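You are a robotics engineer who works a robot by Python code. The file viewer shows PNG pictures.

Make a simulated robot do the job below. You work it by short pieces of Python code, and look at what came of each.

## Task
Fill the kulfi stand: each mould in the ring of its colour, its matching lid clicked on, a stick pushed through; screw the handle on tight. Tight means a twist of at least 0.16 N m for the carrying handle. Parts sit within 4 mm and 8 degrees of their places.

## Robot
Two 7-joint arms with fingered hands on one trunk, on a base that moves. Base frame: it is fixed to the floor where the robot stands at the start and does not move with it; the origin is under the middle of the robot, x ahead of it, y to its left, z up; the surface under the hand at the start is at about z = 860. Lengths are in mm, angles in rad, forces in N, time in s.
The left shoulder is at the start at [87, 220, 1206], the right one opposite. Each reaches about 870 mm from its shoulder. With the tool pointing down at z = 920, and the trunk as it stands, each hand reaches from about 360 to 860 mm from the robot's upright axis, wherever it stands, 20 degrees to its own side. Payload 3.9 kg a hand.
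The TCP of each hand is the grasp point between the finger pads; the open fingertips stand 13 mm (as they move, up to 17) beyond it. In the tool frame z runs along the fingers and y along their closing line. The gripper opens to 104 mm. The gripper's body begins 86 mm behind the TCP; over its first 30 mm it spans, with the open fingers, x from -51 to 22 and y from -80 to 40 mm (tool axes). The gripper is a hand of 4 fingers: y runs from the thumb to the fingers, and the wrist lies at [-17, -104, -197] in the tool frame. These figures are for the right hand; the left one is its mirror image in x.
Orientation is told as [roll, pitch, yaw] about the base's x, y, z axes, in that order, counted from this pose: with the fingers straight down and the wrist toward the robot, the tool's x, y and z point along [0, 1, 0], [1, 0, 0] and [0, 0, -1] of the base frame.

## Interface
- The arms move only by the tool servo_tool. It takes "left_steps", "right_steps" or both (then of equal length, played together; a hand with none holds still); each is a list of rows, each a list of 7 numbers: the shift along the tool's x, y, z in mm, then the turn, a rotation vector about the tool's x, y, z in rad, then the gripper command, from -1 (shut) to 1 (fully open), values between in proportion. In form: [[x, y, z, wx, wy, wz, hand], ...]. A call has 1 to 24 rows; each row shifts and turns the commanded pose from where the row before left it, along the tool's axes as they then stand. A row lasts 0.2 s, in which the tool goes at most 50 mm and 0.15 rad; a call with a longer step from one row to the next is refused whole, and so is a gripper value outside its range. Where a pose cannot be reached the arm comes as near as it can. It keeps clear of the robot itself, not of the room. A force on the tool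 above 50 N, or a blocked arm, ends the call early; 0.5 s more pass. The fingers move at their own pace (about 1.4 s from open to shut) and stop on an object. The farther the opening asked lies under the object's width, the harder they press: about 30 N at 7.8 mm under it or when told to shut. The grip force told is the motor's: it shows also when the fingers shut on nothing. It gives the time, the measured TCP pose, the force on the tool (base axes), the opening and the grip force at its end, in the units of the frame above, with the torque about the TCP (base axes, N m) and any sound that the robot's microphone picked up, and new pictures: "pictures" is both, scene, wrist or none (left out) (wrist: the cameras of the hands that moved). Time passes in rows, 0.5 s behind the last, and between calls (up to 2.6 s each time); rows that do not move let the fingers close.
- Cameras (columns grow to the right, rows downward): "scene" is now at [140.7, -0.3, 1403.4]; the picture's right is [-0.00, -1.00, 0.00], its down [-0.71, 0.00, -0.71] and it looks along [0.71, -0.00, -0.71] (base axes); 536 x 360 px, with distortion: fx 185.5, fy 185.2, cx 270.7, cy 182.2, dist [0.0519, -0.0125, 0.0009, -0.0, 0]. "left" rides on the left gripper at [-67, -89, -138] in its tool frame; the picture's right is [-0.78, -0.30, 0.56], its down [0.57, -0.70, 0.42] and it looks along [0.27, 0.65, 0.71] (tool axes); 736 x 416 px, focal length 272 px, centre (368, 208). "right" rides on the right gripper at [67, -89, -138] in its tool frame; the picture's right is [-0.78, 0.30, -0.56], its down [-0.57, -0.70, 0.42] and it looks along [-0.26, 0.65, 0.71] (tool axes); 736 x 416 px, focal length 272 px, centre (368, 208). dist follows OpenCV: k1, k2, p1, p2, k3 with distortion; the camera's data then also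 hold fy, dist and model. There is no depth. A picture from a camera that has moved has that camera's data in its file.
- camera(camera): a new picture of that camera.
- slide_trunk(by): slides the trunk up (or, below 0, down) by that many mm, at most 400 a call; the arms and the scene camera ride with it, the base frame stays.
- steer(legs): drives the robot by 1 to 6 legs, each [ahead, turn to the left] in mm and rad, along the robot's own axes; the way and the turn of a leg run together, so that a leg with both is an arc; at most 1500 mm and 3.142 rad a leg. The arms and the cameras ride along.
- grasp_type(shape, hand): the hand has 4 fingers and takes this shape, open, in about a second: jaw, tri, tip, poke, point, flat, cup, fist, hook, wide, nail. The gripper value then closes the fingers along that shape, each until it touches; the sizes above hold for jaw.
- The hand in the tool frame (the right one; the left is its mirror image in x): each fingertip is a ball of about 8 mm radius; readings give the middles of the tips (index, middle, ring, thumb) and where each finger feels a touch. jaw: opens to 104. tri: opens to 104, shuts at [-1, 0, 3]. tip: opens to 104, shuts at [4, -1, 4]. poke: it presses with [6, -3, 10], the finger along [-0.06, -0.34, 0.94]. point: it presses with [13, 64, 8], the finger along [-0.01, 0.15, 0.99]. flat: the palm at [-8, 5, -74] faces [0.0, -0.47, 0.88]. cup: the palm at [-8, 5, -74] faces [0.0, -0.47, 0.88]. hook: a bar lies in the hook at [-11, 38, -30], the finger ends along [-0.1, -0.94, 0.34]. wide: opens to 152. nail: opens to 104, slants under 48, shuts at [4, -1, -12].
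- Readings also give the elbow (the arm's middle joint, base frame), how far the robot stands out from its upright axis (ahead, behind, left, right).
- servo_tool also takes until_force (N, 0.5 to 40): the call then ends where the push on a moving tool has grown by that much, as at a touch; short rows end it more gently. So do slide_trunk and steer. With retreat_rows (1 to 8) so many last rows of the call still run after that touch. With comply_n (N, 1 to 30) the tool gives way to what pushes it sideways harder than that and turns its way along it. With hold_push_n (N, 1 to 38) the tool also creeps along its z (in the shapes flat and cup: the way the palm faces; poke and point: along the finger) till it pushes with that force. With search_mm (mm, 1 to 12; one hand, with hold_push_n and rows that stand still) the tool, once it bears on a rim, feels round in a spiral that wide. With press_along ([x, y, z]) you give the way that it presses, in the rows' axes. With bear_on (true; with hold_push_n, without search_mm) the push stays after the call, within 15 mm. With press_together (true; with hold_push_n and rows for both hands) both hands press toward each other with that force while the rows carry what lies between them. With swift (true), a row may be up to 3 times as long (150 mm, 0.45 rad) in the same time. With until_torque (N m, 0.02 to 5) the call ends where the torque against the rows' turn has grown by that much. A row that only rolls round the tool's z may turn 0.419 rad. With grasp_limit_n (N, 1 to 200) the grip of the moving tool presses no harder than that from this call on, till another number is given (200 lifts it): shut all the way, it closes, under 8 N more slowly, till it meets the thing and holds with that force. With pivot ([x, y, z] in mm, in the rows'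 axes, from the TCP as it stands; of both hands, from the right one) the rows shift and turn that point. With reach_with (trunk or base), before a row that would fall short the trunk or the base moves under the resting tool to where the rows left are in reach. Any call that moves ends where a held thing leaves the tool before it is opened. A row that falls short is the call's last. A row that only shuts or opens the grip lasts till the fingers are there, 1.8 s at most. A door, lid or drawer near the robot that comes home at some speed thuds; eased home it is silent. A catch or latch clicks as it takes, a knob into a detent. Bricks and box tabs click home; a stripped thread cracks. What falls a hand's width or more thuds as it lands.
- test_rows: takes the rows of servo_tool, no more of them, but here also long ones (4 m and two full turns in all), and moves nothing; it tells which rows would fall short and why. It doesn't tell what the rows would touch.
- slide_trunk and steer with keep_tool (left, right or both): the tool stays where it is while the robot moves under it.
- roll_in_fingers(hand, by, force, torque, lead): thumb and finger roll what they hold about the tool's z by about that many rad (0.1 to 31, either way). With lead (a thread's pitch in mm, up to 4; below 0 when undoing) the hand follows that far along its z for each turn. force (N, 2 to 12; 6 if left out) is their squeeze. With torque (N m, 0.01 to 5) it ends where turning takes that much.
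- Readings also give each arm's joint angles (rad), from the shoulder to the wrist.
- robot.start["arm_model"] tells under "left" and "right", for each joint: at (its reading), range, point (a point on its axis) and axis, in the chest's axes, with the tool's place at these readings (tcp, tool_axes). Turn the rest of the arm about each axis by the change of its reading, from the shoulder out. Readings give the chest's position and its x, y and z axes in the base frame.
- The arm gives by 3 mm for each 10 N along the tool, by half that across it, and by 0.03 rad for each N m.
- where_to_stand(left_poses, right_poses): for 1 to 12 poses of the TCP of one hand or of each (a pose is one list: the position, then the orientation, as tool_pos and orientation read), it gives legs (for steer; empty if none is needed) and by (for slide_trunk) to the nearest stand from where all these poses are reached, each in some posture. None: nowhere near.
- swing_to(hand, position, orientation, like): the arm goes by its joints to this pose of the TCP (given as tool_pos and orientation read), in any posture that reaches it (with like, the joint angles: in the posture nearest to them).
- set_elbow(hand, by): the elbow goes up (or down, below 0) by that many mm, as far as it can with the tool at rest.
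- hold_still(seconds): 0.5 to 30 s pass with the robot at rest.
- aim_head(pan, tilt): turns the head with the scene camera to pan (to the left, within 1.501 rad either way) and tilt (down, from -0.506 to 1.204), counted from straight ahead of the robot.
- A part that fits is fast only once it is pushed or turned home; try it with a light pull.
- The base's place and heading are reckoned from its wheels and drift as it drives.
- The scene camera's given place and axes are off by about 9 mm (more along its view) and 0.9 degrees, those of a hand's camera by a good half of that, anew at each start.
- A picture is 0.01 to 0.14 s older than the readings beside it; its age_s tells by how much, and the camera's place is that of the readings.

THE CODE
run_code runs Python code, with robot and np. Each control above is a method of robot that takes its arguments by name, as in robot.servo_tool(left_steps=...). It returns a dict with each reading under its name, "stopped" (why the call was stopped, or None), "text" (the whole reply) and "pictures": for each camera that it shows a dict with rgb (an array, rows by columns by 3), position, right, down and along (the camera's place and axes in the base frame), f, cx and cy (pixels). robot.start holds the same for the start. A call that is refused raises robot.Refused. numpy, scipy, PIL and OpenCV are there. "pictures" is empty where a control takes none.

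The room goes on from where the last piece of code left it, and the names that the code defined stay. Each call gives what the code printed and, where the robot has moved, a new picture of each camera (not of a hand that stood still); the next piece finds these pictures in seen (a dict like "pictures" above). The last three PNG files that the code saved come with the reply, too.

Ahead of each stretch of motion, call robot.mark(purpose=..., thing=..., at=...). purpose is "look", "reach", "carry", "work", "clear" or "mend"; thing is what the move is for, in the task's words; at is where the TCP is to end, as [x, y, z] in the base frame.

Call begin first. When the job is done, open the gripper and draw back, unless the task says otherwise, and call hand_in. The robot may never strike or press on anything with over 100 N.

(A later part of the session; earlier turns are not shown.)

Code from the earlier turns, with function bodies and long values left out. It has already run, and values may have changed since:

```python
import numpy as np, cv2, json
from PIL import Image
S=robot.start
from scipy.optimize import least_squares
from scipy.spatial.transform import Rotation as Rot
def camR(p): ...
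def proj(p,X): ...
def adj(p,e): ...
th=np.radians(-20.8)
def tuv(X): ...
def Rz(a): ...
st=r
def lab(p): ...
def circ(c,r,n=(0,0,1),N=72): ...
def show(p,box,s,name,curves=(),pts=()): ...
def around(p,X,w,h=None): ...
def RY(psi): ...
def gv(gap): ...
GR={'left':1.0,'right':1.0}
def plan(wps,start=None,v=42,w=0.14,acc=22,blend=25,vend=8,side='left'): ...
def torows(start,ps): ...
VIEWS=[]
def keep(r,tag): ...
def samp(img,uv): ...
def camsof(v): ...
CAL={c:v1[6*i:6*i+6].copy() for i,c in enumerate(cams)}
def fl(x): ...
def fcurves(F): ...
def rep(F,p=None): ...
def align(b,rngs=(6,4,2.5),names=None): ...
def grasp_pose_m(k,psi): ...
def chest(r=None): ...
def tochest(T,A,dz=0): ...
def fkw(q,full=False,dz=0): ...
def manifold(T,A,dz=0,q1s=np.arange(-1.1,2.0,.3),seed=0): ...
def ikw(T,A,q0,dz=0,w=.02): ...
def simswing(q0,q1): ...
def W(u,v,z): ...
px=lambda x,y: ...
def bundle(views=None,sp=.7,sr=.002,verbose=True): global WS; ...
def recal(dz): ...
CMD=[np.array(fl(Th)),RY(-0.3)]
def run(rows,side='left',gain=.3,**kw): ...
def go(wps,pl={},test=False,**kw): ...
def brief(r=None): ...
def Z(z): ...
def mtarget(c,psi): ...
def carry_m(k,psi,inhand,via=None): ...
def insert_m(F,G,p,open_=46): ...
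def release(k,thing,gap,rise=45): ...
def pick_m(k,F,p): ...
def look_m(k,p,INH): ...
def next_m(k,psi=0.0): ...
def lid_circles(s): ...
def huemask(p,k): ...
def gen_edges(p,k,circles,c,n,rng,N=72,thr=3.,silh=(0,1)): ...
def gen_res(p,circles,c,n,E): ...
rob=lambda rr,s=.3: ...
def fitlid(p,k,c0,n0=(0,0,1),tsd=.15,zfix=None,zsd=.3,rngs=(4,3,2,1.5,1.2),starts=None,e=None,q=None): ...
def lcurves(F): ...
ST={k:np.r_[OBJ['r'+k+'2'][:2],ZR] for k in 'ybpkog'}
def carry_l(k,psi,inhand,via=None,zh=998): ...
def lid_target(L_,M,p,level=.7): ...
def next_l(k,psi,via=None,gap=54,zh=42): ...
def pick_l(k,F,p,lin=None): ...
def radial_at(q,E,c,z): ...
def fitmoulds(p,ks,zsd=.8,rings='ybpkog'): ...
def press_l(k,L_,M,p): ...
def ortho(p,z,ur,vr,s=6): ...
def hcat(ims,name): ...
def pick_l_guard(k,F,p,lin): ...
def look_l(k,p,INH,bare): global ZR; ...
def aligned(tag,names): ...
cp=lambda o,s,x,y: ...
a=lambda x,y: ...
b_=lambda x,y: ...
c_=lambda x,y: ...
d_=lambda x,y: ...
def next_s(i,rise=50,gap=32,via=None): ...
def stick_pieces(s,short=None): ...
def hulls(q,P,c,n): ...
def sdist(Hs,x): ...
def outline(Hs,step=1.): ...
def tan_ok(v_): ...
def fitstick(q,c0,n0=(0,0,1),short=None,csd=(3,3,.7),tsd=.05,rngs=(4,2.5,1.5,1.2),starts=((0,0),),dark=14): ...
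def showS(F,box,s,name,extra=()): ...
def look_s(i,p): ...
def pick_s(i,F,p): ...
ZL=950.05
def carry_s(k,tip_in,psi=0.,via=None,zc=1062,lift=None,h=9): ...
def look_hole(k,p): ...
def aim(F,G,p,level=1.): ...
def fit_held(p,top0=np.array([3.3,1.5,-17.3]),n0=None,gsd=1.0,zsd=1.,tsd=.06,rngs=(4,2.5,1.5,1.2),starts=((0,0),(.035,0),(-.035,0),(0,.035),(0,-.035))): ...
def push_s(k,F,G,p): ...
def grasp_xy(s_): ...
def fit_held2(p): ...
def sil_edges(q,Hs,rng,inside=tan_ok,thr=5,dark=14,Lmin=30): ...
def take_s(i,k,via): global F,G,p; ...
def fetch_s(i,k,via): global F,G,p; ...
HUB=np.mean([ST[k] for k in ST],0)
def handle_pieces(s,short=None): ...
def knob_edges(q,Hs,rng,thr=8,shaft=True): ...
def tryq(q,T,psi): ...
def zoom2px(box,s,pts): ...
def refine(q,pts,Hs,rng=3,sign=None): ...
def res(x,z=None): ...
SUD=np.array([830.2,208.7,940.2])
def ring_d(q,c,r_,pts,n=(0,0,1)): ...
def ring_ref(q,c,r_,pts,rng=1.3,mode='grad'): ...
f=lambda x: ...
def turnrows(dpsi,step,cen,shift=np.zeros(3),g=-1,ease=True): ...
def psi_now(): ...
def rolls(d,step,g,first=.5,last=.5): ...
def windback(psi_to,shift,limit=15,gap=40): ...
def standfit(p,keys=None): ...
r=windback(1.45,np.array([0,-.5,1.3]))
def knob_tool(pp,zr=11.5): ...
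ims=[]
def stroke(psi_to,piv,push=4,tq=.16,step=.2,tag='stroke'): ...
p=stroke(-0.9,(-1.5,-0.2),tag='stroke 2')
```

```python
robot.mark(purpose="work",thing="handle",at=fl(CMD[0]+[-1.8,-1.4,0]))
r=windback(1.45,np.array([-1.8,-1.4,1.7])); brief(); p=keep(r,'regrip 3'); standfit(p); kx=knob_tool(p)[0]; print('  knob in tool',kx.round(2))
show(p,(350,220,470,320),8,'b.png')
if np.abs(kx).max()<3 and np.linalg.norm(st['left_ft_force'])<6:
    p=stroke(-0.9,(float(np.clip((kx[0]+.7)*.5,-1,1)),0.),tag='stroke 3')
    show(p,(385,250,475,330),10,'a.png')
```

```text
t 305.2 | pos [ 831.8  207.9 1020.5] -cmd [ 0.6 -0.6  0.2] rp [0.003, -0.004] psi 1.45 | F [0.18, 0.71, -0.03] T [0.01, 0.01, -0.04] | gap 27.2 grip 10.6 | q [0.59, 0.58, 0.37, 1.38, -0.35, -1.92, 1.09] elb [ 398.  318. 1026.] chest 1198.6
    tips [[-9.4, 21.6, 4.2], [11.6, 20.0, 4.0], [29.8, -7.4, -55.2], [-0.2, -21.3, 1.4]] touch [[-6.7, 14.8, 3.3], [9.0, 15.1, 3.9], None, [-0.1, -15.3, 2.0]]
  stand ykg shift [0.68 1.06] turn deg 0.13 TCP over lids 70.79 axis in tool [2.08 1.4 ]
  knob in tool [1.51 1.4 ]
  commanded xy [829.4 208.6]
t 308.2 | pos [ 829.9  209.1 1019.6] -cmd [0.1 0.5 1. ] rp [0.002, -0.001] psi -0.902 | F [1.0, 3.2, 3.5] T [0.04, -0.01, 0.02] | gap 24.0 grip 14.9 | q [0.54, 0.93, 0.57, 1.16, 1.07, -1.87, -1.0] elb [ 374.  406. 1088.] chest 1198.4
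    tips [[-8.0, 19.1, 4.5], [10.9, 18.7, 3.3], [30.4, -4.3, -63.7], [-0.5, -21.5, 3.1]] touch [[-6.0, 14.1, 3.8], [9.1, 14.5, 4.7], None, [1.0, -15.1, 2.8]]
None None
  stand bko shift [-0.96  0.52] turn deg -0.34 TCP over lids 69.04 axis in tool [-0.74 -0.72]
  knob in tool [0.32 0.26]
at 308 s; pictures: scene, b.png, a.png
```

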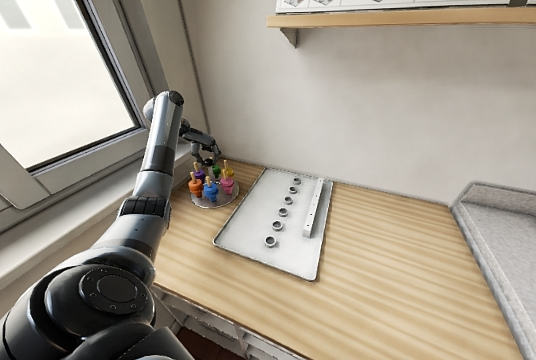

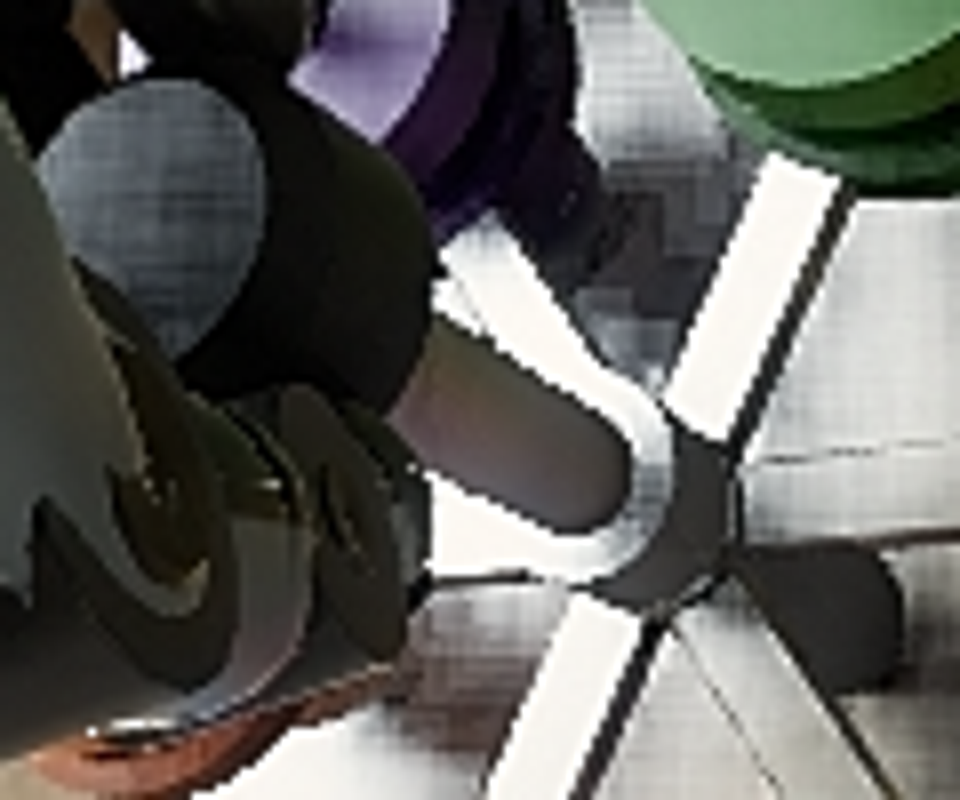

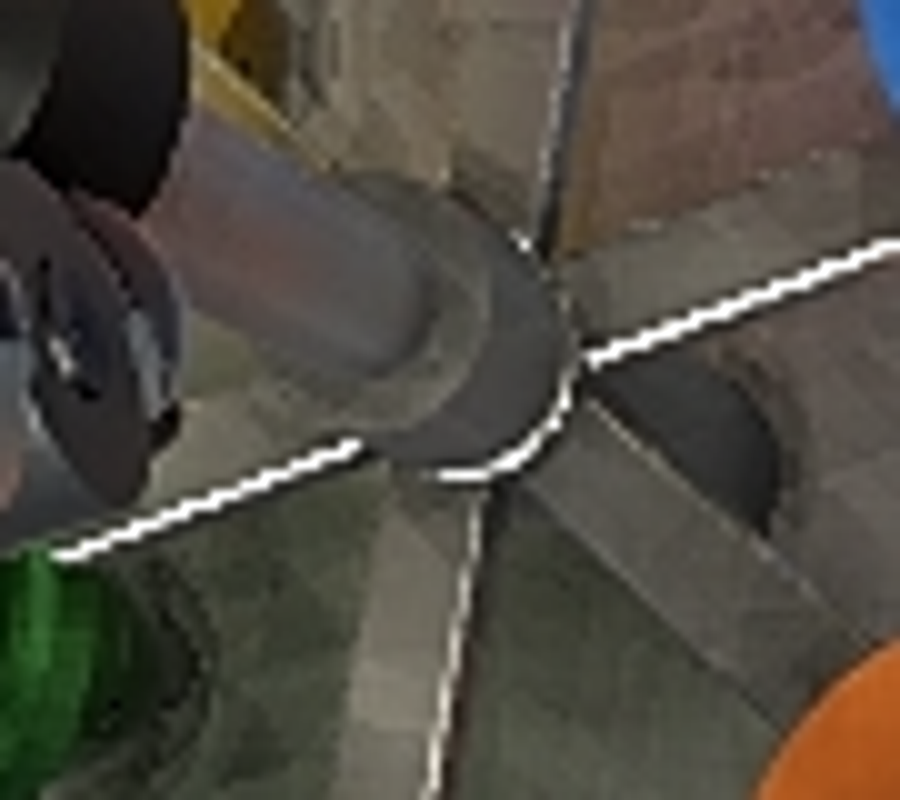

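```python
def cycle(n,shift,limit=15,push=4,tq=.16):
    robot.mark(purpose="work",thing="handle",at=fl(CMD[0]+np.r_[shift[:2],0]))
    r=windback(1.45,np.array(shift,float),limit=limit); brief(); p=keep(r,'regrip %d'%n); standfit(p); kx=knob_tool(p)[0]; print('  knob in tool',kx.round(2))
    show(p,(350,220,470,320),8,'b.png')
    if np.abs(kx).max()<3 and np.linalg.norm(st['left_ft_force'])<6:
        p=stroke(-0.9,(float(np.clip((kx[0]+.7)*.4,-.8,.8)),0.),push=push,tq=tq,tag='stroke %d'%n)
        show(p,(385,250,475,330),10,'a.png')
    return p
p=cycle(4,[1.2,1.0,1.0],limit=18,push=5)
```

```text
t 313.9 | pos [ 829.7  211.5 1017.5] -cmd [-0.9  1.3 -1.4] rp [-0.001, -0.003] psi 1.453 | F [1.04, 1.46, 0.03] T [0.04, -0.01, 0.05] | gap 23.5 grip 17.9 | q [0.56, 0.61, 0.33, 1.4, -0.29, -1.93, 1.13] elb [ 390.  326. 1025.] chest 1198.8
    tips [[-8.0, 19.1, 4.5], [10.4, 18.6, 3.9], [30.0, -6.8, -59.9], [0.5, -22.0, 2.4]] touch [[-7.0, 13.8, 4.2], [8.9, 12.5, 3.7], None, [0.5, -15.8, 1.7]]
  stand ykg shift [0.02 0.39] turn deg 0.21 TCP over lids 67.34 axis in tool [-1.18 -1.71]
  knob in tool [-0.71 -0.33]
  commanded xy [830.6 210.2]
t 317.1 | pos [ 831.   207.8 1016. ] -cmd [0.3 0.1 1.3] rp [0.003, -0.001] psi -0.899 | F [2.0, 0.7, 4.3] T [0.03, -0.02, 0.04] | gap 22.5 grip 17.9 | q [0.51, 0.96, 0.54, 1.16, 1.13, -1.83, -0.99] elb [ 371.  408. 1084.] chest 1198.3
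    tips [[-8.2, 17.8, 3.7], [11.6, 17.0, 4.5], [30.6, -4.2, -64.3], [0.3, -22.0, 3.2]] touch [[-7.6, 13.1, 4.6], [9.6, 11.3, 3.6], None, [-0.2, -16.9, 3.5]]
None None
  stand bko shift [-0.3  -0.46] turn deg -0.01 TCP over lids 66.08 axis in tool [-1.06 -1.17]
  knob in tool [0.64 1.38]
at 317 s; pictures: scene, b.png, a.png
```

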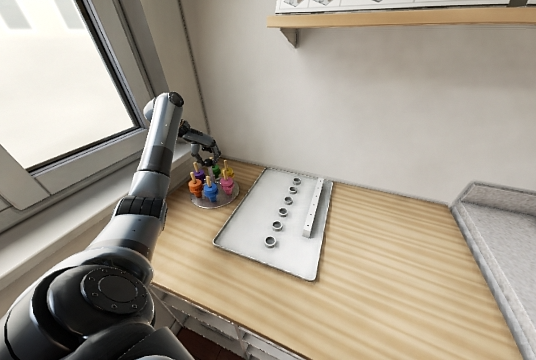

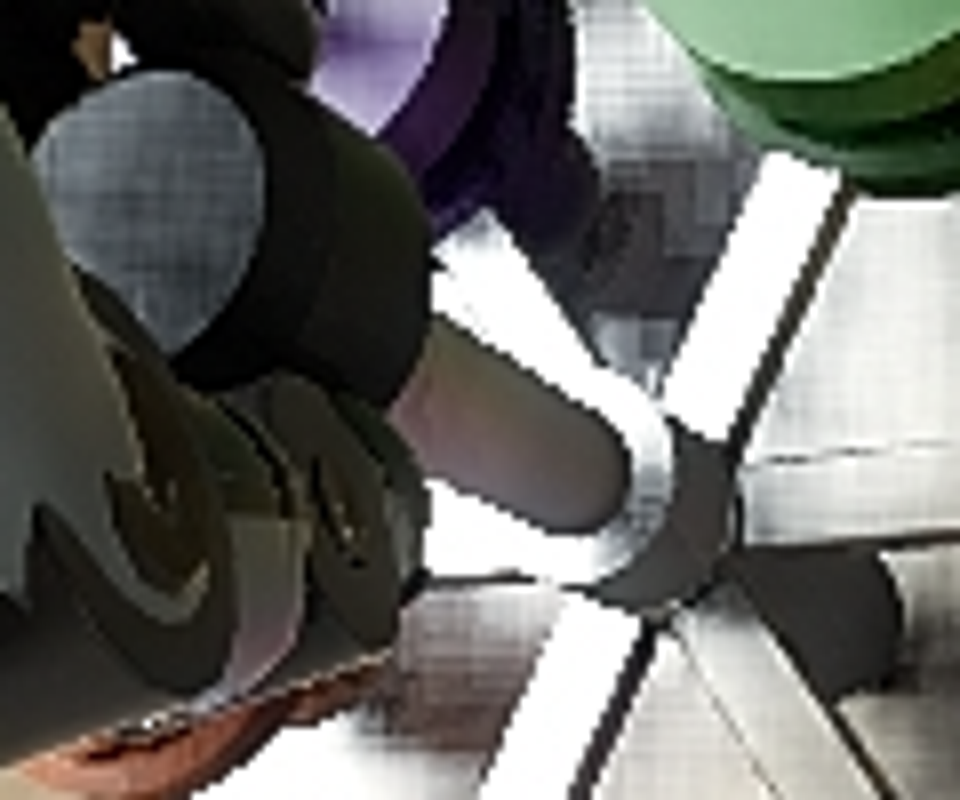

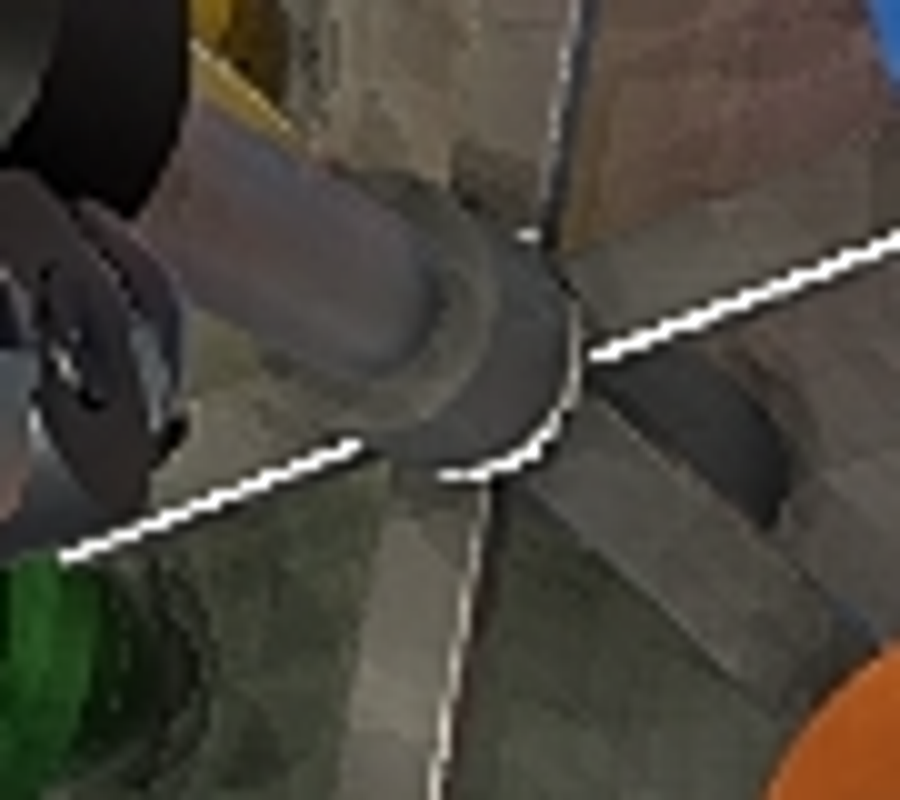

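```python
def knobtop_pts(pp):
    qq=adj(pp,CAL['left']); T_,A_=pp['tool']; L=lab(qq)[...,0]; x=np.array([0,0,-6.5])
    for rng in (5,3,1.5):
        ring=proj(qq,circ(T_+A_@x,12,(0,0,1),100)[0]); cc=ring.mean(0); E=[]
        for y in ring:
            g=(y-cc)/np.linalg.norm(y-cc); a=np.degrees(np.arctan2(g[1],g[0]))
            if not -135<a<70: continue
            ts=np.arange(-rng,rng+.01,.1); v_=samp(L,y+np.outer(ts,g)); d=-np.gradient(v_); j=d.argmax()
            if d[j]<.6 or j in(0,len(ts)-1): continue
            w_=np.clip(d-.6*d[j],0,None)*(np.abs(ts-ts[j])<1.1); E.append(y+g*(w_*ts).sum()/w_.sum())
        E=np.array(E); x[:2]=least_squares(lambda y:rob(ring_d(qq,T_+A_@np.r_[y,-6.5],12,E)),x[:2]).x
    return qq,E
for pp in VIEWS:
    if pp['tag']=='handle on stud' or pp['tag'].startswith('regrip'):
        x,dz=standfit(pp); qq,E=knobtop_pts(pp); h=np.array(HUB[:2])+x[:2]
        T_,A_=pp['tool']; side=np.cross([0,0,1],np.r_[h,0]-qq['position']); side/=np.linalg.norm(side)
        o=least_squares(lambda y:np.r_[rob(ring_d(qq,np.r_[h,y[0]]+side*y[1],y[2],E)),(y[2]-11.8)/.05],[1028,0,12]); print(pp['tag'],'knob top',(o.x[0]-dz).round(2),'side',o.x[1].round(2),'in tool z',(T_[2]-o.x[0]).round(1),len(E))
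ims=[]
for pp in VIEWS:
    if pp['tag']=='handle on stud' or pp['tag'].startswith('regrip'): ims.append(show(pp,(412,262,452,306),11,None))
hcat(ims,'a.png')
ims=[]
for pp in VIEWS:
    if pp['tag'].startswith('stroke'): ims.append(show(pp,(412,262,452,306),11,None))
hcat(ims,'b.png')
```

```text
stand ykg shift [1.35 0.05] turn deg 0.24 TCP over lids 72.94 axis in tool [1.44 0.07]
handle on stud knob top 1029.74 side -0.74 in tool z -6.7 56
  stand ykg shift [ 1.03 -0.51] turn deg 0.11 TCP over lids 70.36 axis in tool [-2.51 -0.56]
regrip 2 knob top 1029.27 side -0.71 in tool z -8.9 55
  stand ykg shift [0.68 1.06] turn deg 0.13 TCP over lids 70.79 axis in tool [2.08 1.4 ]
regrip 3 knob top 1028.76 side -0.74 in tool z -7.9 56
  stand ykg shift [0.02 0.39] turn deg 0.21 TCP over lids 67.34 axis in tool [-1.18 -1.71]
regrip 4 knob top 1028.06 side -0.75 in tool z -10.7 53
at 317 s; pictures: a.png, b.png
```

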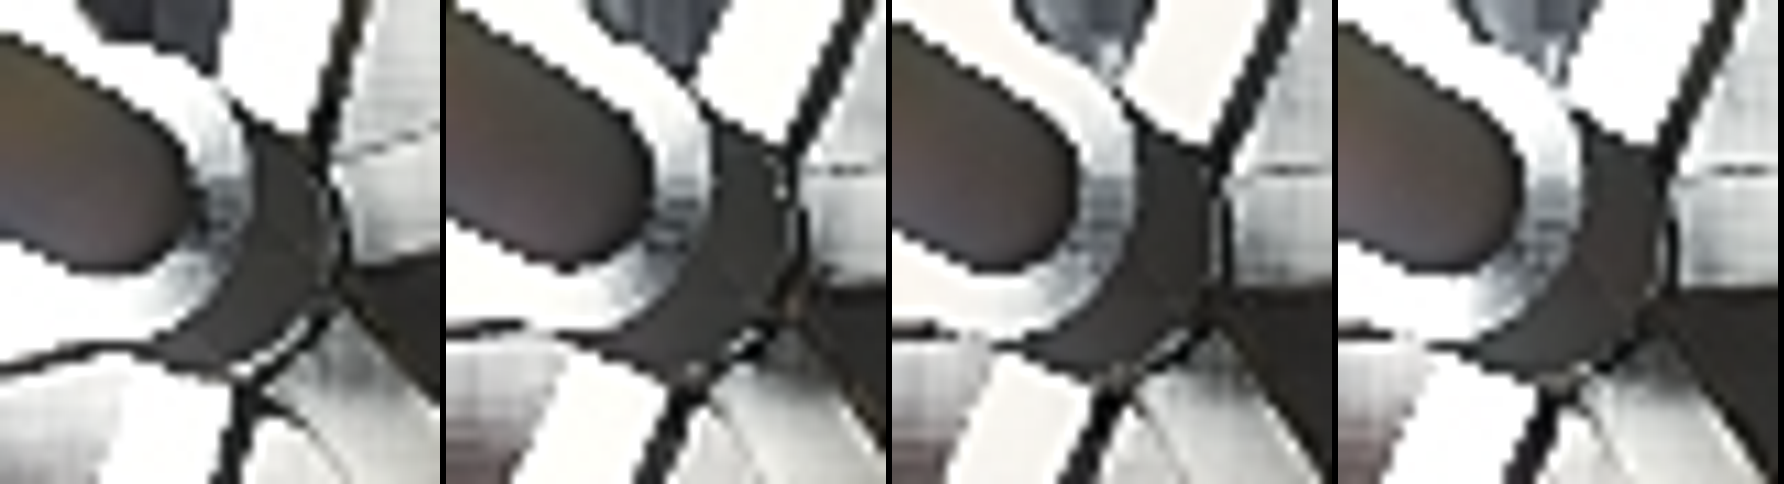

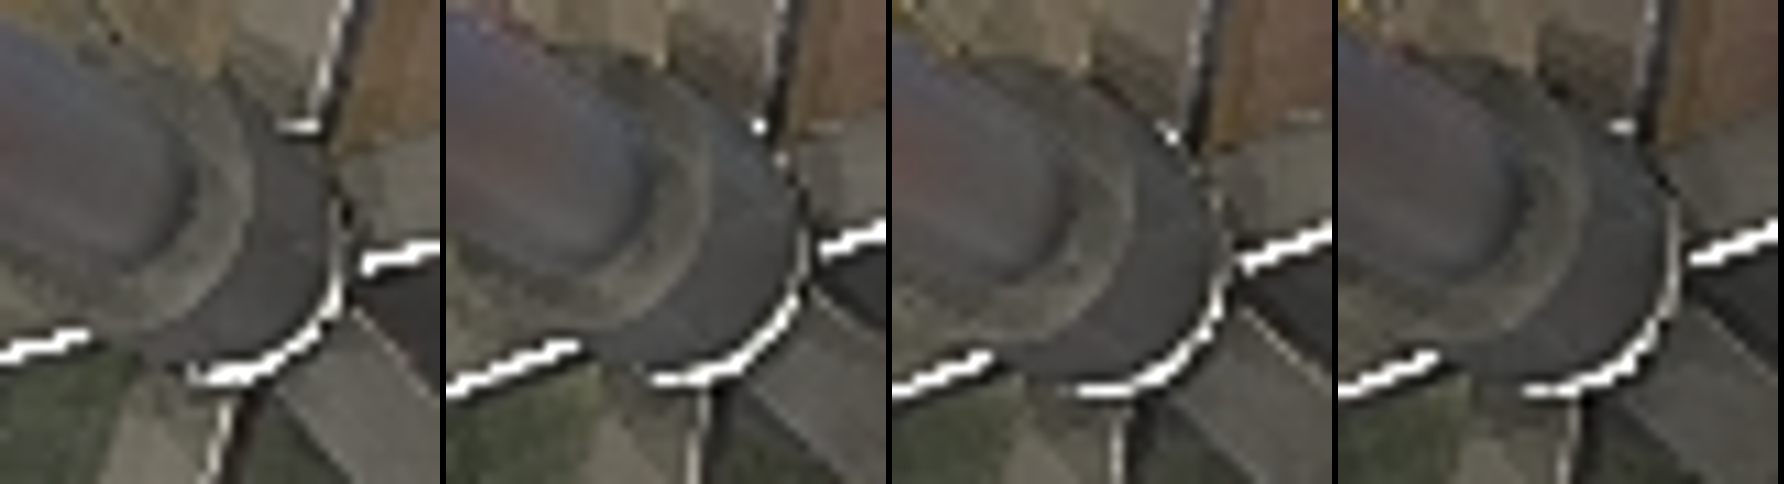

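```python
Ms=[];Ps=[]
for v in VIEWS:
    T_,A_=v['tool']; Ms.append(Rot.from_matrix(camR(v)@A_).as_rotvec()); Ps.append(A_.T@(v['position']-T_))
MR=Rot.from_rotvec(Ms).mean().as_matrix(); MP=np.mean(Ps,0); print(MP.round(2),np.std(Ps,0).round(2))
def camtool(v):
    A_=camR(v).T@MR; return v['position']-A_@MP,A_
def knob_state(pp,top=True):
    w=dict(pp); w['tool']=camtool(pp); x,dz=standfit(w); T_,A_=w['tool']; h=np.array(HUB[:2])+x[:2]; zt=None
    if top:
        qq,E=knobtop_pts(w); side=np.cross([0,0,1],np.r_[h,0]-qq['position']); side/=np.linalg.norm(side)
        o=least_squares(lambda y:np.r_[rob(ring_d(qq,np.r_[h,y[0]]+side*y[1],y[2],E)),(y[2]-11.8)/.05],[1028,0,12]); zt=o.x[0]
        kt=A_.T@(np.r_[h,zt]+side*o.x[1]-T_); print('  ',pp['tag'],'knob top z',(zt-dz).round(2),'in tool',kt.round(2)); return kt,zt-dz,x
    return None,None,x
for pp in VIEWS[-8:]:
    knob_state(pp,not pp['tag'].startswith('stroke'))
```

```text
[ -67.2   -89.34 -138.76] [0.84 0.87 0.8 ]
  stand ykg shift [1.35 0.05] turn deg 0.24 TCP over lids 72.36 axis in tool [ 1.16 -0.52]
   handle on stud knob top z 1029.74 in tool [ 0.62 -0.23 -7.33]
  stand bko shift [-0.15 -0.05] turn deg -0.59 TCP over lids 71.98 axis in tool [-0.01 -0.26]
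  stand ykg shift [ 1.03 -0.51] turn deg 0.11 TCP over lids 71.21 axis in tool [-1.15  0.82]
   regrip 2 knob top z 1029.27 in tool [-1.75  1.21 -8.  ]
  stand bko shift [-1.47  0.06] turn deg 0.05 TCP over lids 70.34 axis in tool [-1.92 -0.25]
  stand ykg shift [0.68 1.06] turn deg 0.13 TCP over lids 70.48 axis in tool [0.67 1.21]
   regrip 3 knob top z 1028.76 in tool [ 0.08  1.64 -8.22]
  stand bko shift [-0.96  0.52] turn deg -0.34 TCP over lids 68.91 axis in tool [-0.08 -0.63]
  stand ykg shift [0.02 0.39] turn deg 0.21 TCP over lids 67.32 axis in tool [-0.21  0.01]
   regrip 4 knob top z 1028.06 in tool [ -0.85   0.44 -10.68]
  stand bko shift [-0.3  -0.46] turn deg -0.01 TCP over lids 66.26 axis in tool [-1.1  -1.28]
at 317 s; pictures: none, as the robot has not moved
```

```python
def line(p): 
    s=p['st']; print(p['tag'],'t',s['t'],'psi',round(s['left_orientation'][2]-th,2),'F',s.get('left_mean force',s['left_ft_force']),'T',s['left_ft_torque'],'gap',s['left_finger_gap'],'grip',s['left_grasp_force'],'q6',s['left_joint angles'][5],s['stopped'],[(k,s[k]) for k in s if 'sound' in k or 'hear' in k])
def tool_off(pp):
    w=dict(pp); w['tool']=camtool(pp); x,dz=standfit(w); T_,A_=w['tool']; h=np.array(HUB[:2])+x[:2]
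    return h-T_[:2],T_[2]-dz,x
ZK=1027.5; NS=4
def cycle2(limit=15,push=3.5,tq=.12):
    global NS,ZK,p
    NS+=1; off,zt,x=tool_off(VIEWS[-1]); Fz=max(st['left_ft_force'][2],0)
    shift=np.r_[np.clip(.6*off,-1.5,1.5),np.clip((ZK-7.0)-(zt-.3*Fz),0,5)]; print('shift',shift.round(1))
    robot.mark(purpose="work",thing="handle",at=fl(CMD[0]+shift))
    r=windback(1.45,shift,limit=limit); p=keep(r,'regrip %d'%NS); line(p)
    if r['stopped']: return False
    kt,ZK,x=knob_state(p)
    if np.abs(kt[:2]).max()>3.5 or not -12<kt[2]<-3.5 or np.linalg.norm(st['left_ft_force'])>6: return False
    r=run(rolls(-0.9-psi_now(),.2,-1),hold_push_n=push,until_torque=tq,pivot=[float(np.clip((kt[0]+.5)*.4,-.8,.8)),0.,0.],pictures='wrist')
    if r['stopped']: CMD[1]=RY(r['left_orientation'][2]-th)
    p=keep(r,'stroke %d'%NS); line(p); ZK-=.55
    return not r['stopped'] and abs(r['left_ft_torque'][2])<.1 and np.linalg.norm(r['left_ft_force'][:2])<6
for i in range(2):
    if not cycle2(): break
tool_off(p)
show(p,(385,250,475,330),10,'a.png')
```

```text
stand bko shift [-0.3  -0.46] turn deg -0.01 TCP over lids 66.26 axis in tool [-1.1  -1.28]
shift [-0.9  0.5  5. ]
regrip 5 t 321.8 psi 1.45 F [0.36, 0.34, 0.48] T [0.01, -0.06, 0.05] gap 24.8 grip 13.0 q6 -1.936 None []
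  stand ykg shift [-0.13  0.86] turn deg 0.13 TCP over lids 68.18 axis in tool [-1.09 -0.04]
   regrip 5 knob top z 1027.75 in tool [-1.7   0.35 -9.52]
stroke 5 t 324.8 psi -0.9 F [1.9, 2.3, 3.9] T [-0.05, 0.01, 0.03] gap 23.6 grip 15.3 q6 -1.827 None []
  stand bko shift [ 0.17 -0.23] turn deg -0.71 TCP over lids 66.61 axis in tool [-1.18 -0.59]
shift [-0.8  0.1  4.7]
regrip 6 t 330.1 psi 1.45 F [0.52, 0.41, 0.09] T [0.03, -0.01, 0.0] gap 24.2 grip 15.0 q6 -1.941 None []
  stand ykg shift [1.56 0.37] turn deg 0.21 TCP over lids 69.89 axis in tool [-1.17  0.99]
   regrip 6 knob top z 1027.64 in tool [-1.65  1.27 -7.69]
stroke 6 t 333.1 psi -0.9 F [2.6, 3.1, 3.7] T [0.05, 0.02, 0.05] gap 23.4 grip 15.3 q6 -1.829 None []
  stand bko shift [-0.08  0.19] turn deg -0.22 TCP over lids 69.09 axis in tool [-1.28 -0.36]
at 333 s; pictures: scene, a.png
```

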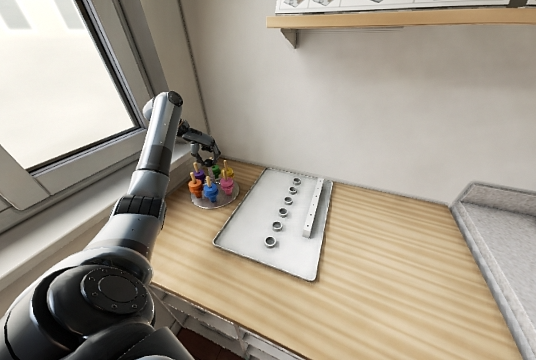

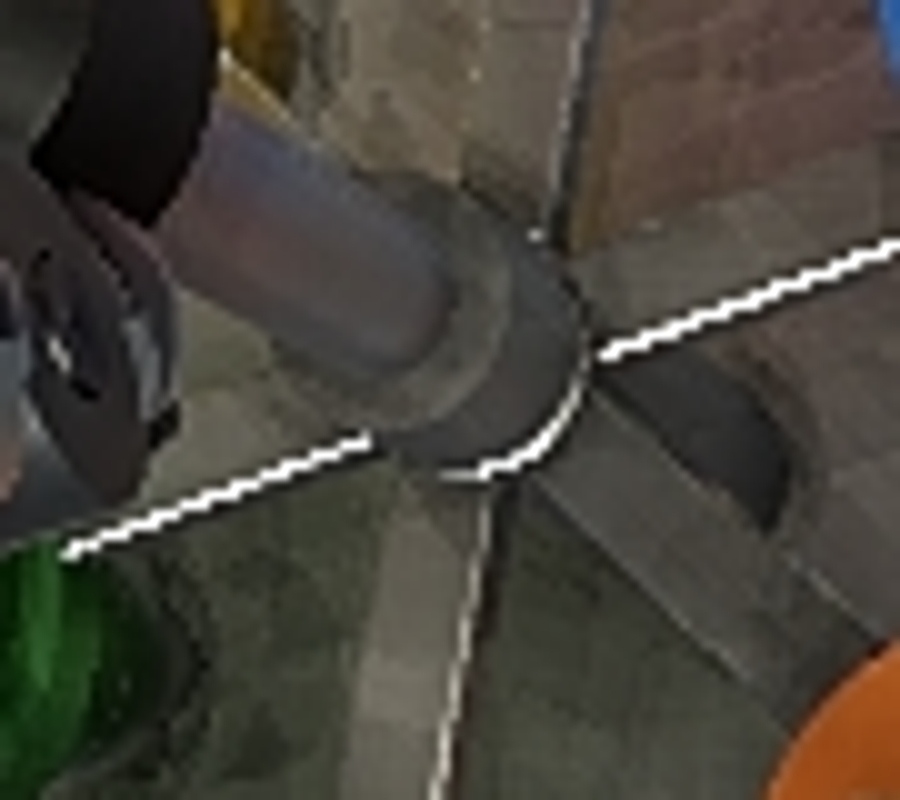

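```python
def cycle2(limit=15,push=3.5,tq=.12):
    global NS,ZK,p
    NS+=1; off,zt,x=tool_off(VIEWS[-1]); Fz=max(st['left_ft_force'][2],0)
    shift=np.r_[np.clip(.6*off,-1.5,1.5),np.clip((ZK-7.0)-(zt-.3*Fz)+.7,0,5)]; print('shift',shift.round(1))
    robot.mark(purpose="work",thing="handle",at=fl(CMD[0]+shift))
    r=windback(1.45,shift,limit=limit); p=keep(r,'regrip %d'%NS); line(p)
    if r['stopped']: return False
    kt,ZK,x=knob_state(p)
    if np.abs(kt[:2]).max()>3.5 or not -12<kt[2]<-3.5 or np.linalg.norm(st['left_ft_force'])>6: return False
    r=run(rolls(-0.9-psi_now(),.2,-1),hold_push_n=push,until_torque=tq,pivot=[float(np.clip((kt[0]+.5)*.4,-.8,.8))-.2,.3,0.],pictures='wrist')
    if r['stopped']: CMD[1]=RY(r['left_orientation'][2]-th)
    p=keep(r,'stroke %d'%NS); line(p); ZK-=.47
    return not r['stopped'] and abs(r['left_ft_torque'][2])<.1 and np.linalg.norm(r['left_ft_force'][:2])<6
for i in range(3):
    if not cycle2(): break
tool_off(p)
show(p,(385,250,475,330),10,'a.png')
```

```text
stand bko shift [-0.08  0.19] turn deg -0.22 TCP over lids 69.09 axis in tool [-1.28 -0.36]
shift [-0.8 -0.   2.8]
regrip 7 t 337.8 psi 1.45 F [0.69, 0.65, 0.2] T [0.01, 0.02, 0.03] gap 24.9 grip 10.0 q6 -1.941 None []
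  stand ykg shift [0.61 0.71] turn deg 0.12 TCP over lids 70.16 axis in tool [-0.75 -0.23]
   regrip 7 knob top z 1026.88 in tool [-1.41  0.22 -6.66]
stroke 7 t 340.9 psi -0.9 F [1.3, 0.9, 2.8] T [-0.02, -0.02, 0.04] gap 22.1 grip 14.7 q6 -1.829 None []
  stand bko shift [-0.5   0.39] turn deg 0.13 TCP over lids 69.5 axis in tool [-1.29 -0.63]
shift [-0.9  0.1  1.4]
regrip 8 t 345.8 psi 1.45 F [0.33, 0.23, 0.22] T [0.01, 0.02, -0.01] gap 25.4 grip 9.9 q6 -1.946 None []
  stand ykg shift [ 0.81 -0.49] turn deg 0.05 TCP over lids 69.96 axis in tool [-1.29 -0.86]
   regrip 8 knob top z 1026.45 in tool [-1.83 -0.53 -6.43]
stroke 8 t 348.9 psi -0.9 F [3.8, 2.0, 3.0] T [-0.01, -0.05, 0.03] gap 23.8 grip 14.8 q6 -1.824 None []
  stand bko shift [-1.45  0.27] turn deg -0.06 TCP over lids 68.71 axis in tool [-2.06 -0.06]
shift [-1.2 -0.3  1.8]
regrip 9 t 353.4 psi 1.46 F [0.12, 0.03, -0.07] T [-0.01, 0.01, 0.01] gap 24.7 grip 6.8 q6 -1.948 None []
  stand ykg shift [0.74 0.94] turn deg 0.25 TCP over lids 68.97 axis in tool [-1.57 -0.04]
   regrip 9 knob top z 1026.01 in tool [-2.15  0.32 -6.98]
stroke 9 t 356.4 psi -0.9 F [1.6, 0.7, 4.7] T [-0.01, 0.0, -0.01] gap 25.2 grip 15.0 q6 -1.812 None []
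  stand bko shift [-1.36 -0.44] turn deg -0.27 TCP over lids 66.77 axis in tool [-2.4   0.18]
at 356 s; pictures: scene, a.png
```

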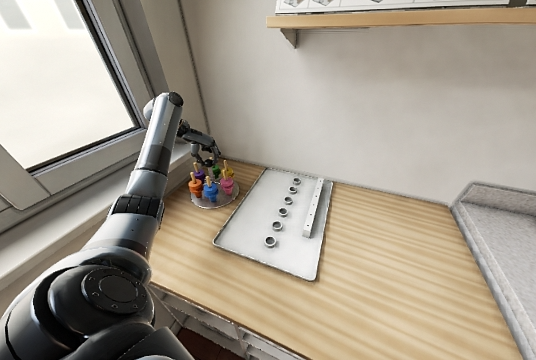

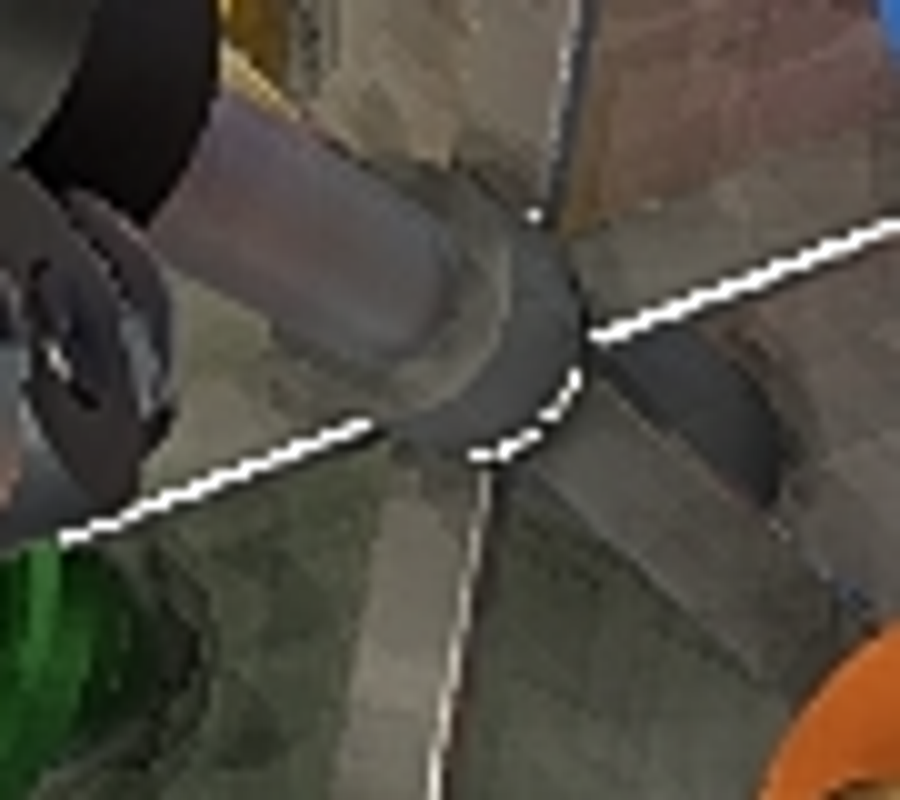

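```python
def cycle2(limit=15,push=3.5,tq=.12):
    global NS,ZK,p
    NS+=1; off,zt,x=tool_off(VIEWS[-1]); Fz=max(st['left_ft_force'][2],0)
    shift=np.r_[np.clip(.6*off+[1.1,-.3],-1.5,1.5),np.clip((ZK-7.0)-(zt-.3*Fz)+.5,0,5)]; print('shift',shift.round(1))
    robot.mark(purpose="work",thing="handle",at=fl(CMD[0]+shift))
    r=windback(1.45,shift,limit=limit); p=keep(r,'regrip %d'%NS); line(p)
    if r['stopped']: return False
    kt,ZK,x=knob_state(p)
    if np.abs(kt[:2]).max()>3.5 or not -12<kt[2]<-3.5 or np.linalg.norm(st['left_ft_force'])>6: return False
    r=run(rolls(-0.9-psi_now(),.2,-1),hold_push_n=push,until_torque=tq,pivot=[float(np.clip((kt[0]+.5)*.4,-.8,.8))-.2,.3,0.],pictures='wrist')
    if r['stopped']: CMD[1]=RY(r['left_orientation'][2]-th)
    p=keep(r,'stroke %d'%NS); line(p); ZK-=.47
    return not r['stopped'] and abs(r['left_ft_torque'][2])<.1 and np.linalg.norm(r['left_ft_force'][:2])<6
for i in range(3):
    if not cycle2(push=4.5): break
tool_off(p)
show(p,(385,250,475,330),10,'a.png')
```

```text
stand bko shift [-1.36 -0.44] turn deg -0.27 TCP over lids 66.77 axis in tool [-2.4   0.18]
shift [-0.2 -0.8  3.6]
regrip 10 t 361.1 psi 1.45 F [0.37, 0.13, 0.51] T [0.0, 0.0, 0.01] gap 26.2 grip 10.7 q6 -1.953 None []
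  stand ykg shift [0.33 1.01] turn deg 0.2 TCP over lids 68.58 axis in tool [-0.1  -0.19]
   regrip 10 knob top z 1025.62 in tool [-0.5   0.05 -7.  ]
stroke 10 t 364.2 psi -0.9 F [-0.4, -0.4, 4.0] T [0.04, 0.04, 0.04] gap 25.6 grip 15.3 q6 -1.799 None []
  stand bko shift [-0.82  0.42] turn deg 0.01 TCP over lids 67.03 axis in tool [-0.72 -0.39]
shift [ 0.6 -0.2  2.8]
regrip 11 t 369.1 psi 1.45 F [0.55, 0.71, 0.24] T [0.0, -0.02, 0.03] gap 23.3 grip 10.9 q6 -1.95 None []
  stand ykg shift [0.46 0.05] turn deg 0.24 TCP over lids 66.91 axis in tool [ 0.74 -1.19]
   regrip 11 knob top z 1024.96 in tool [ 0.09 -0.74 -8.  ]
stroke 11 t 371.9 psi -0.45 F [-2.3, -1.4, 1.4] T [0.01, 0.04, 0.13] gap 22.4 grip 15.4 q6 -1.646 stopped in row 12 (left hand): the torque grew by the amount asked; the commanded pose is now the measured one []
  stand bko shift [-1.83 -0.62] turn deg 0.2 TCP over lids 66.35 axis in tool [-0.29 -1.63]
at 372 s; pictures: scene, left, a.png
```

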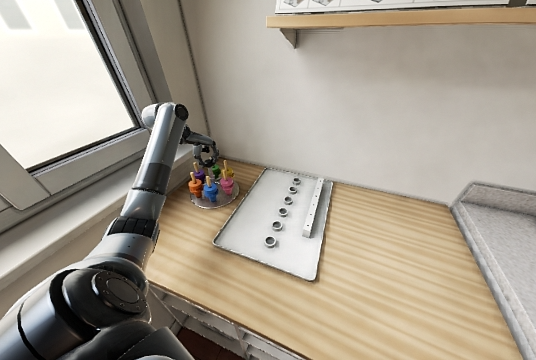

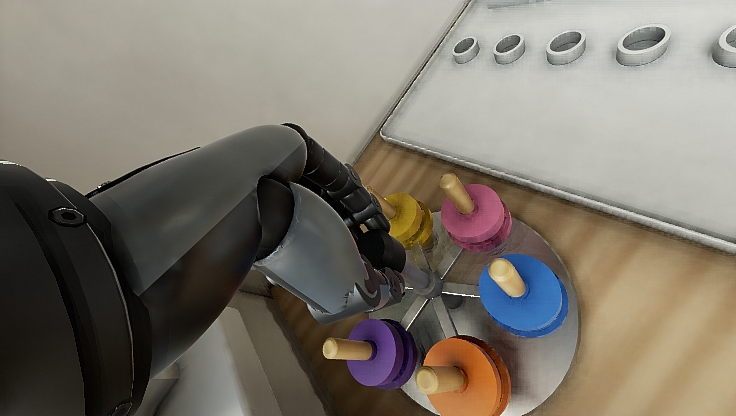

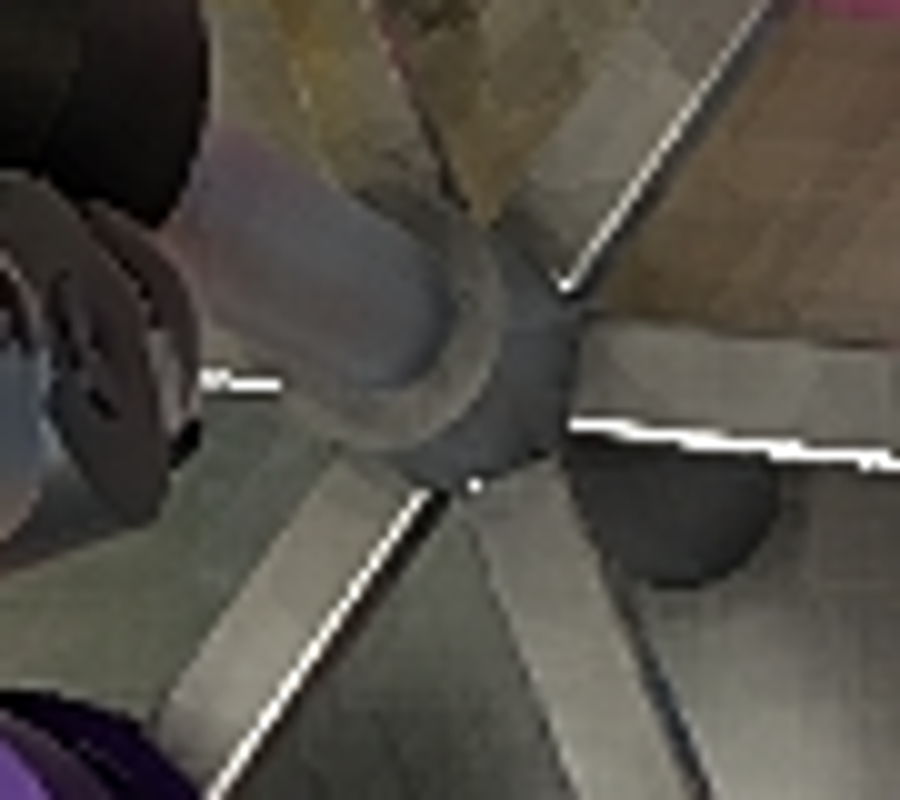

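```python
print(st['text'][:330])
robot.mark(purpose="work",thing="handle",at=fl(CMD[0]))
rows=[[0,0,0,0,0,0,-1]]*3+[[0,0,0,0,0,.025,-1]]*16
r=run(rows,hold_push_n=9,until_torque=0.125,grasp_limit_n=22,pictures='wrist'); CMD[1]=RY(r['left_orientation'][2]-th)
p=keep(r,'tighten'); line(p); brief(); tool_off(p)
print([k for k in r if k not in S])
```

```text
t: 371.9
left_tool_pos: [831.1, 208.3, 1016.4]
left_orientation: [0.002, -0.004, -0.809]
left_ft_force: [-2.3, -1.4, 1.4]
left_ft_torque: [0.01, 0.04, 0.13]
left_finger_gap: 22.4
left_grasp_force: 15.4
left_shape: tri
left_fingertips: [[-7.7, 18.3, 4.2], [11.4, 17.1, 3.9], [30.0, -4.8, -63.9], [-0.7, -23.0, 3.1]]
left_touch: [[-
tighten t 373.7 psi -0.49 F [-2.8, -1.0, 1.6] T [0.03, 0.02, 0.18] gap 21.8 grip 21.8 q6 -1.649 stopped in row 7 (left hand): the torque grew by the amount asked; the commanded pose is now the measured one []
t 373.7 | pos [ 831.1  208.6 1015.9] -cmd [-0.4 -0.2  0.5] rp [0.008, -0.011] psi -0.487 | F [-2.8, -1.0, 1.6] T [0.03, 0.02, 0.18] | gap 21.8 grip 21.8 | q [0.32, 0.9, 0.57, 1.44, 1.02, -1.65, -0.56] elb [ 332.  415. 1052.] chest 1199.8
    tips [[-7.7, 18.3, 4.2], [11.1, 17.6, 3.3], [30.0, -4.8, -63.9], [-0.8, -21.6, 1.7]] touch [[-5.7, 13.7, 3.6], [8.8, 13.2, 2.8], None, [0.3, -16.9, 1.9]]
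    STOP stopped in row 7 (left hand): the torque grew by the amount asked; the commanded pose is now the measured one
  stand bko shift [-0.03 -1.22] turn deg 0.07 TCP over lids 65.72 axis in tool [-0.54 -1.45]
['left_touch', "left joints allow a turn about the tool's z of", 'stopped in row 7 (left hand)']
at 374 s; pictures: scene
```

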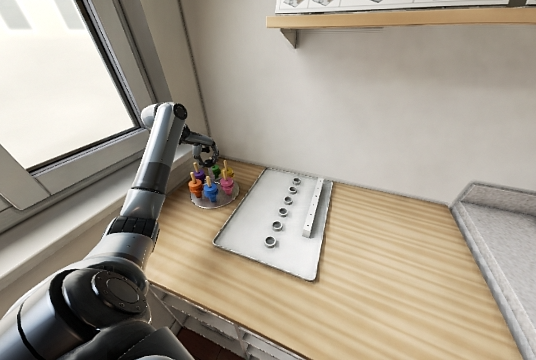

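```python
rows=[[0,0,0,0,0,.012,-1]]*4+[[0,0,0,0,0,0,-1]]*3
r=run(rows,hold_push_n=8,pictures='wrist'); p=keep(r,'tight'); line(p); brief(); tool_off(p)
for i in range(3):
    c=robot.camera(camera='left'); print(c.get('t'),c.get('left_ft_torque'))
```

```text
tight t 375.5 psi -0.53 F [-2.99, -0.08, 7.8] T [0.06, 0.06, 0.26] gap 21.9 grip 21.8 q6 -1.655 None []
t 375.5 | pos [ 831.1  208.7 1015.2] -cmd [-0.4 -0.   2.3] rp [0.012, -0.012] psi -0.529 | F [-2.99, -0.08, 7.8] T [0.06, 0.06, 0.26] | gap 21.9 grip 21.8 | q [0.34, 0.91, 0.56, 1.41, 1.04, -1.66, -0.61] elb [ 333.  419. 1056.] chest 1199.4
    tips [[-7.7, 18.3, 4.2], [11.1, 17.6, 3.3], [30.0, -4.8, -63.9], [-0.8, -21.6, 1.7]] touch [[-5.4, 13.9, 4.1], [7.9, 13.5, 2.8], None, [-0.6, -17.1, 1.4]]
  stand bko shift [-0.67 -0.57] turn deg 0.05 TCP over lids 65.1 axis in tool [-0.69 -1.61]
None None
None None
None None
at 376 s; pictures: scene
```

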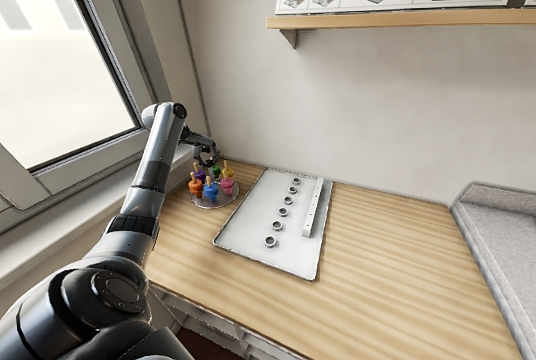

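```python
PE=W(510,420,1100); PSE=0.45
q=np.array(st['left_joint angles'])
for s in np.linspace(0,1,5):
    q=tryq(q,(1-s)*np.r_[CMD[0][:2],1080]+s*PE,-.53+s*(PSE+.53)); print(q.round(2),[tuv(x).round().astype(int).tolist() for x in fkw(q,True)[2][3:]])
g0=GR['left']; GR['left']=gv(46)
wps=[(CMD[0]+Z(72),None,gv(56)),(PE,RY(PSE),1.0)]; pl=dict(v=36,blend=28,vend=6,acc=18)
s0,ps_=plan(wps,start=(CMD[0],CMD[1]),**pl)
for p_,R_,g in ps_: print(tuv(p_).round(),round(Rot.from_matrix(R_@RY(0).T).as_rotvec()[2],2),round(g,2))
ok=go(wps,pl,test=True); GR['left']=g0
if ok:
    robot.mark(purpose="clear",thing="handle",at=fl(PE))
    r=run([[0,0,-2,0,0,0,gv(30)],[0,0,0,0,0,0,gv(46)]]); brief()
    if st['left_finger_gap']>40:
        wps[0]=(CMD[0]+Z(70),None,gv(56))
        r=go(wps,pl,pictures='both'); brief(); p=keep(r,'end')
        Image.fromarray(r['pictures']['scene']['rgb']).crop((150,110,350,260)).resize((1400,1050),Image.BICUBIC).save('scene.png')
        lab(p); q_=adj(p,CAL['left']); show(q_,around(q_,np.r_[SUD[:2],945],110,95),6,'a.png')
```

```text
[ 0.45  1.01  0.54  1.36  1.07 -1.76 -0.55] [[353, 423, 1092], [446, 462, 1145], [622, 558, 1276], [650, 541, 1233]]
[ 0.28  0.87  0.67  1.73  0.93 -1.82 -0.25] [[320, 417, 1044], [406, 444, 1113], [559, 518, 1281], [591, 509, 1238]]
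[ 0.18  0.76  0.73  2.02  0.78 -1.91  0.01] [[294, 406, 1013], [373, 422, 1092], [503, 476, 1286], [536, 475, 1243]]
[ 0.01  0.76  0.74  2.26  0.74 -1.96  0.33] [[250, 420, 1005], [327, 419, 1088], [453, 433, 1291], [485, 440, 1248]]
[-0.25  0.87  0.8   2.46  0.82 -1.96  0.74] [[189, 456, 1033], [271, 433, 1108], [411, 392, 1298], [441, 406, 1253]]
[ 703.  490. 1026.] -0.53 -0.08
[ 703.  490. 1055.] -0.53 -0.0
[ 692.  486. 1083.] -0.48 0.12
[ 668.  477. 1088.] -0.35 0.25
[ 643.  469. 1090.] -0.23 0.36
[ 618.  460. 1091.] -0.1 0.48
[ 594.  451. 1093.] 0.02 0.6
[ 569.  442. 1095.] 0.15 0.72
[ 545.  433. 1097.] 0.27 0.84
[ 526.  426. 1099.] 0.37 0.93
[ 514.  421. 1100.] 0.43 0.98
[ 510.  420. 1100.] 0.45 1.0
12 every row is in reach
t 377.0 | pos [ 832.9  209.5 1011.5] -cmd [ 0.9  0.6 -2.4] rp [0.006, -0.01] psi -0.542 | F [0.3, 0.6, -0.6] T [0.0, 0.01, -0.01] | gap 45.4 grip 0.1 | q [0.34, 0.91, 0.56, 1.4, 1.04, -1.66, -0.62] elb [ 333.  419. 1056.] chest 1199.4
t 379.7 | pos [ 626.4  211.7 1096.2] -cmd [ 0.3  0.1 -2.7] rp [-0.007, -0.006] psi 0.448 | F [0.4, -0.6, 0.5] T [0.01, 0.02, 0.02] | gap 96.8 grip 0.0 | q [-0.49, 0.97, 0.89, 2.5, 0.95, -1.78, 0.85] elb [ 146.  483. 1073.] chest 1197.9
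at 380 s; pictures: scene, left, scene.png, a.png
```

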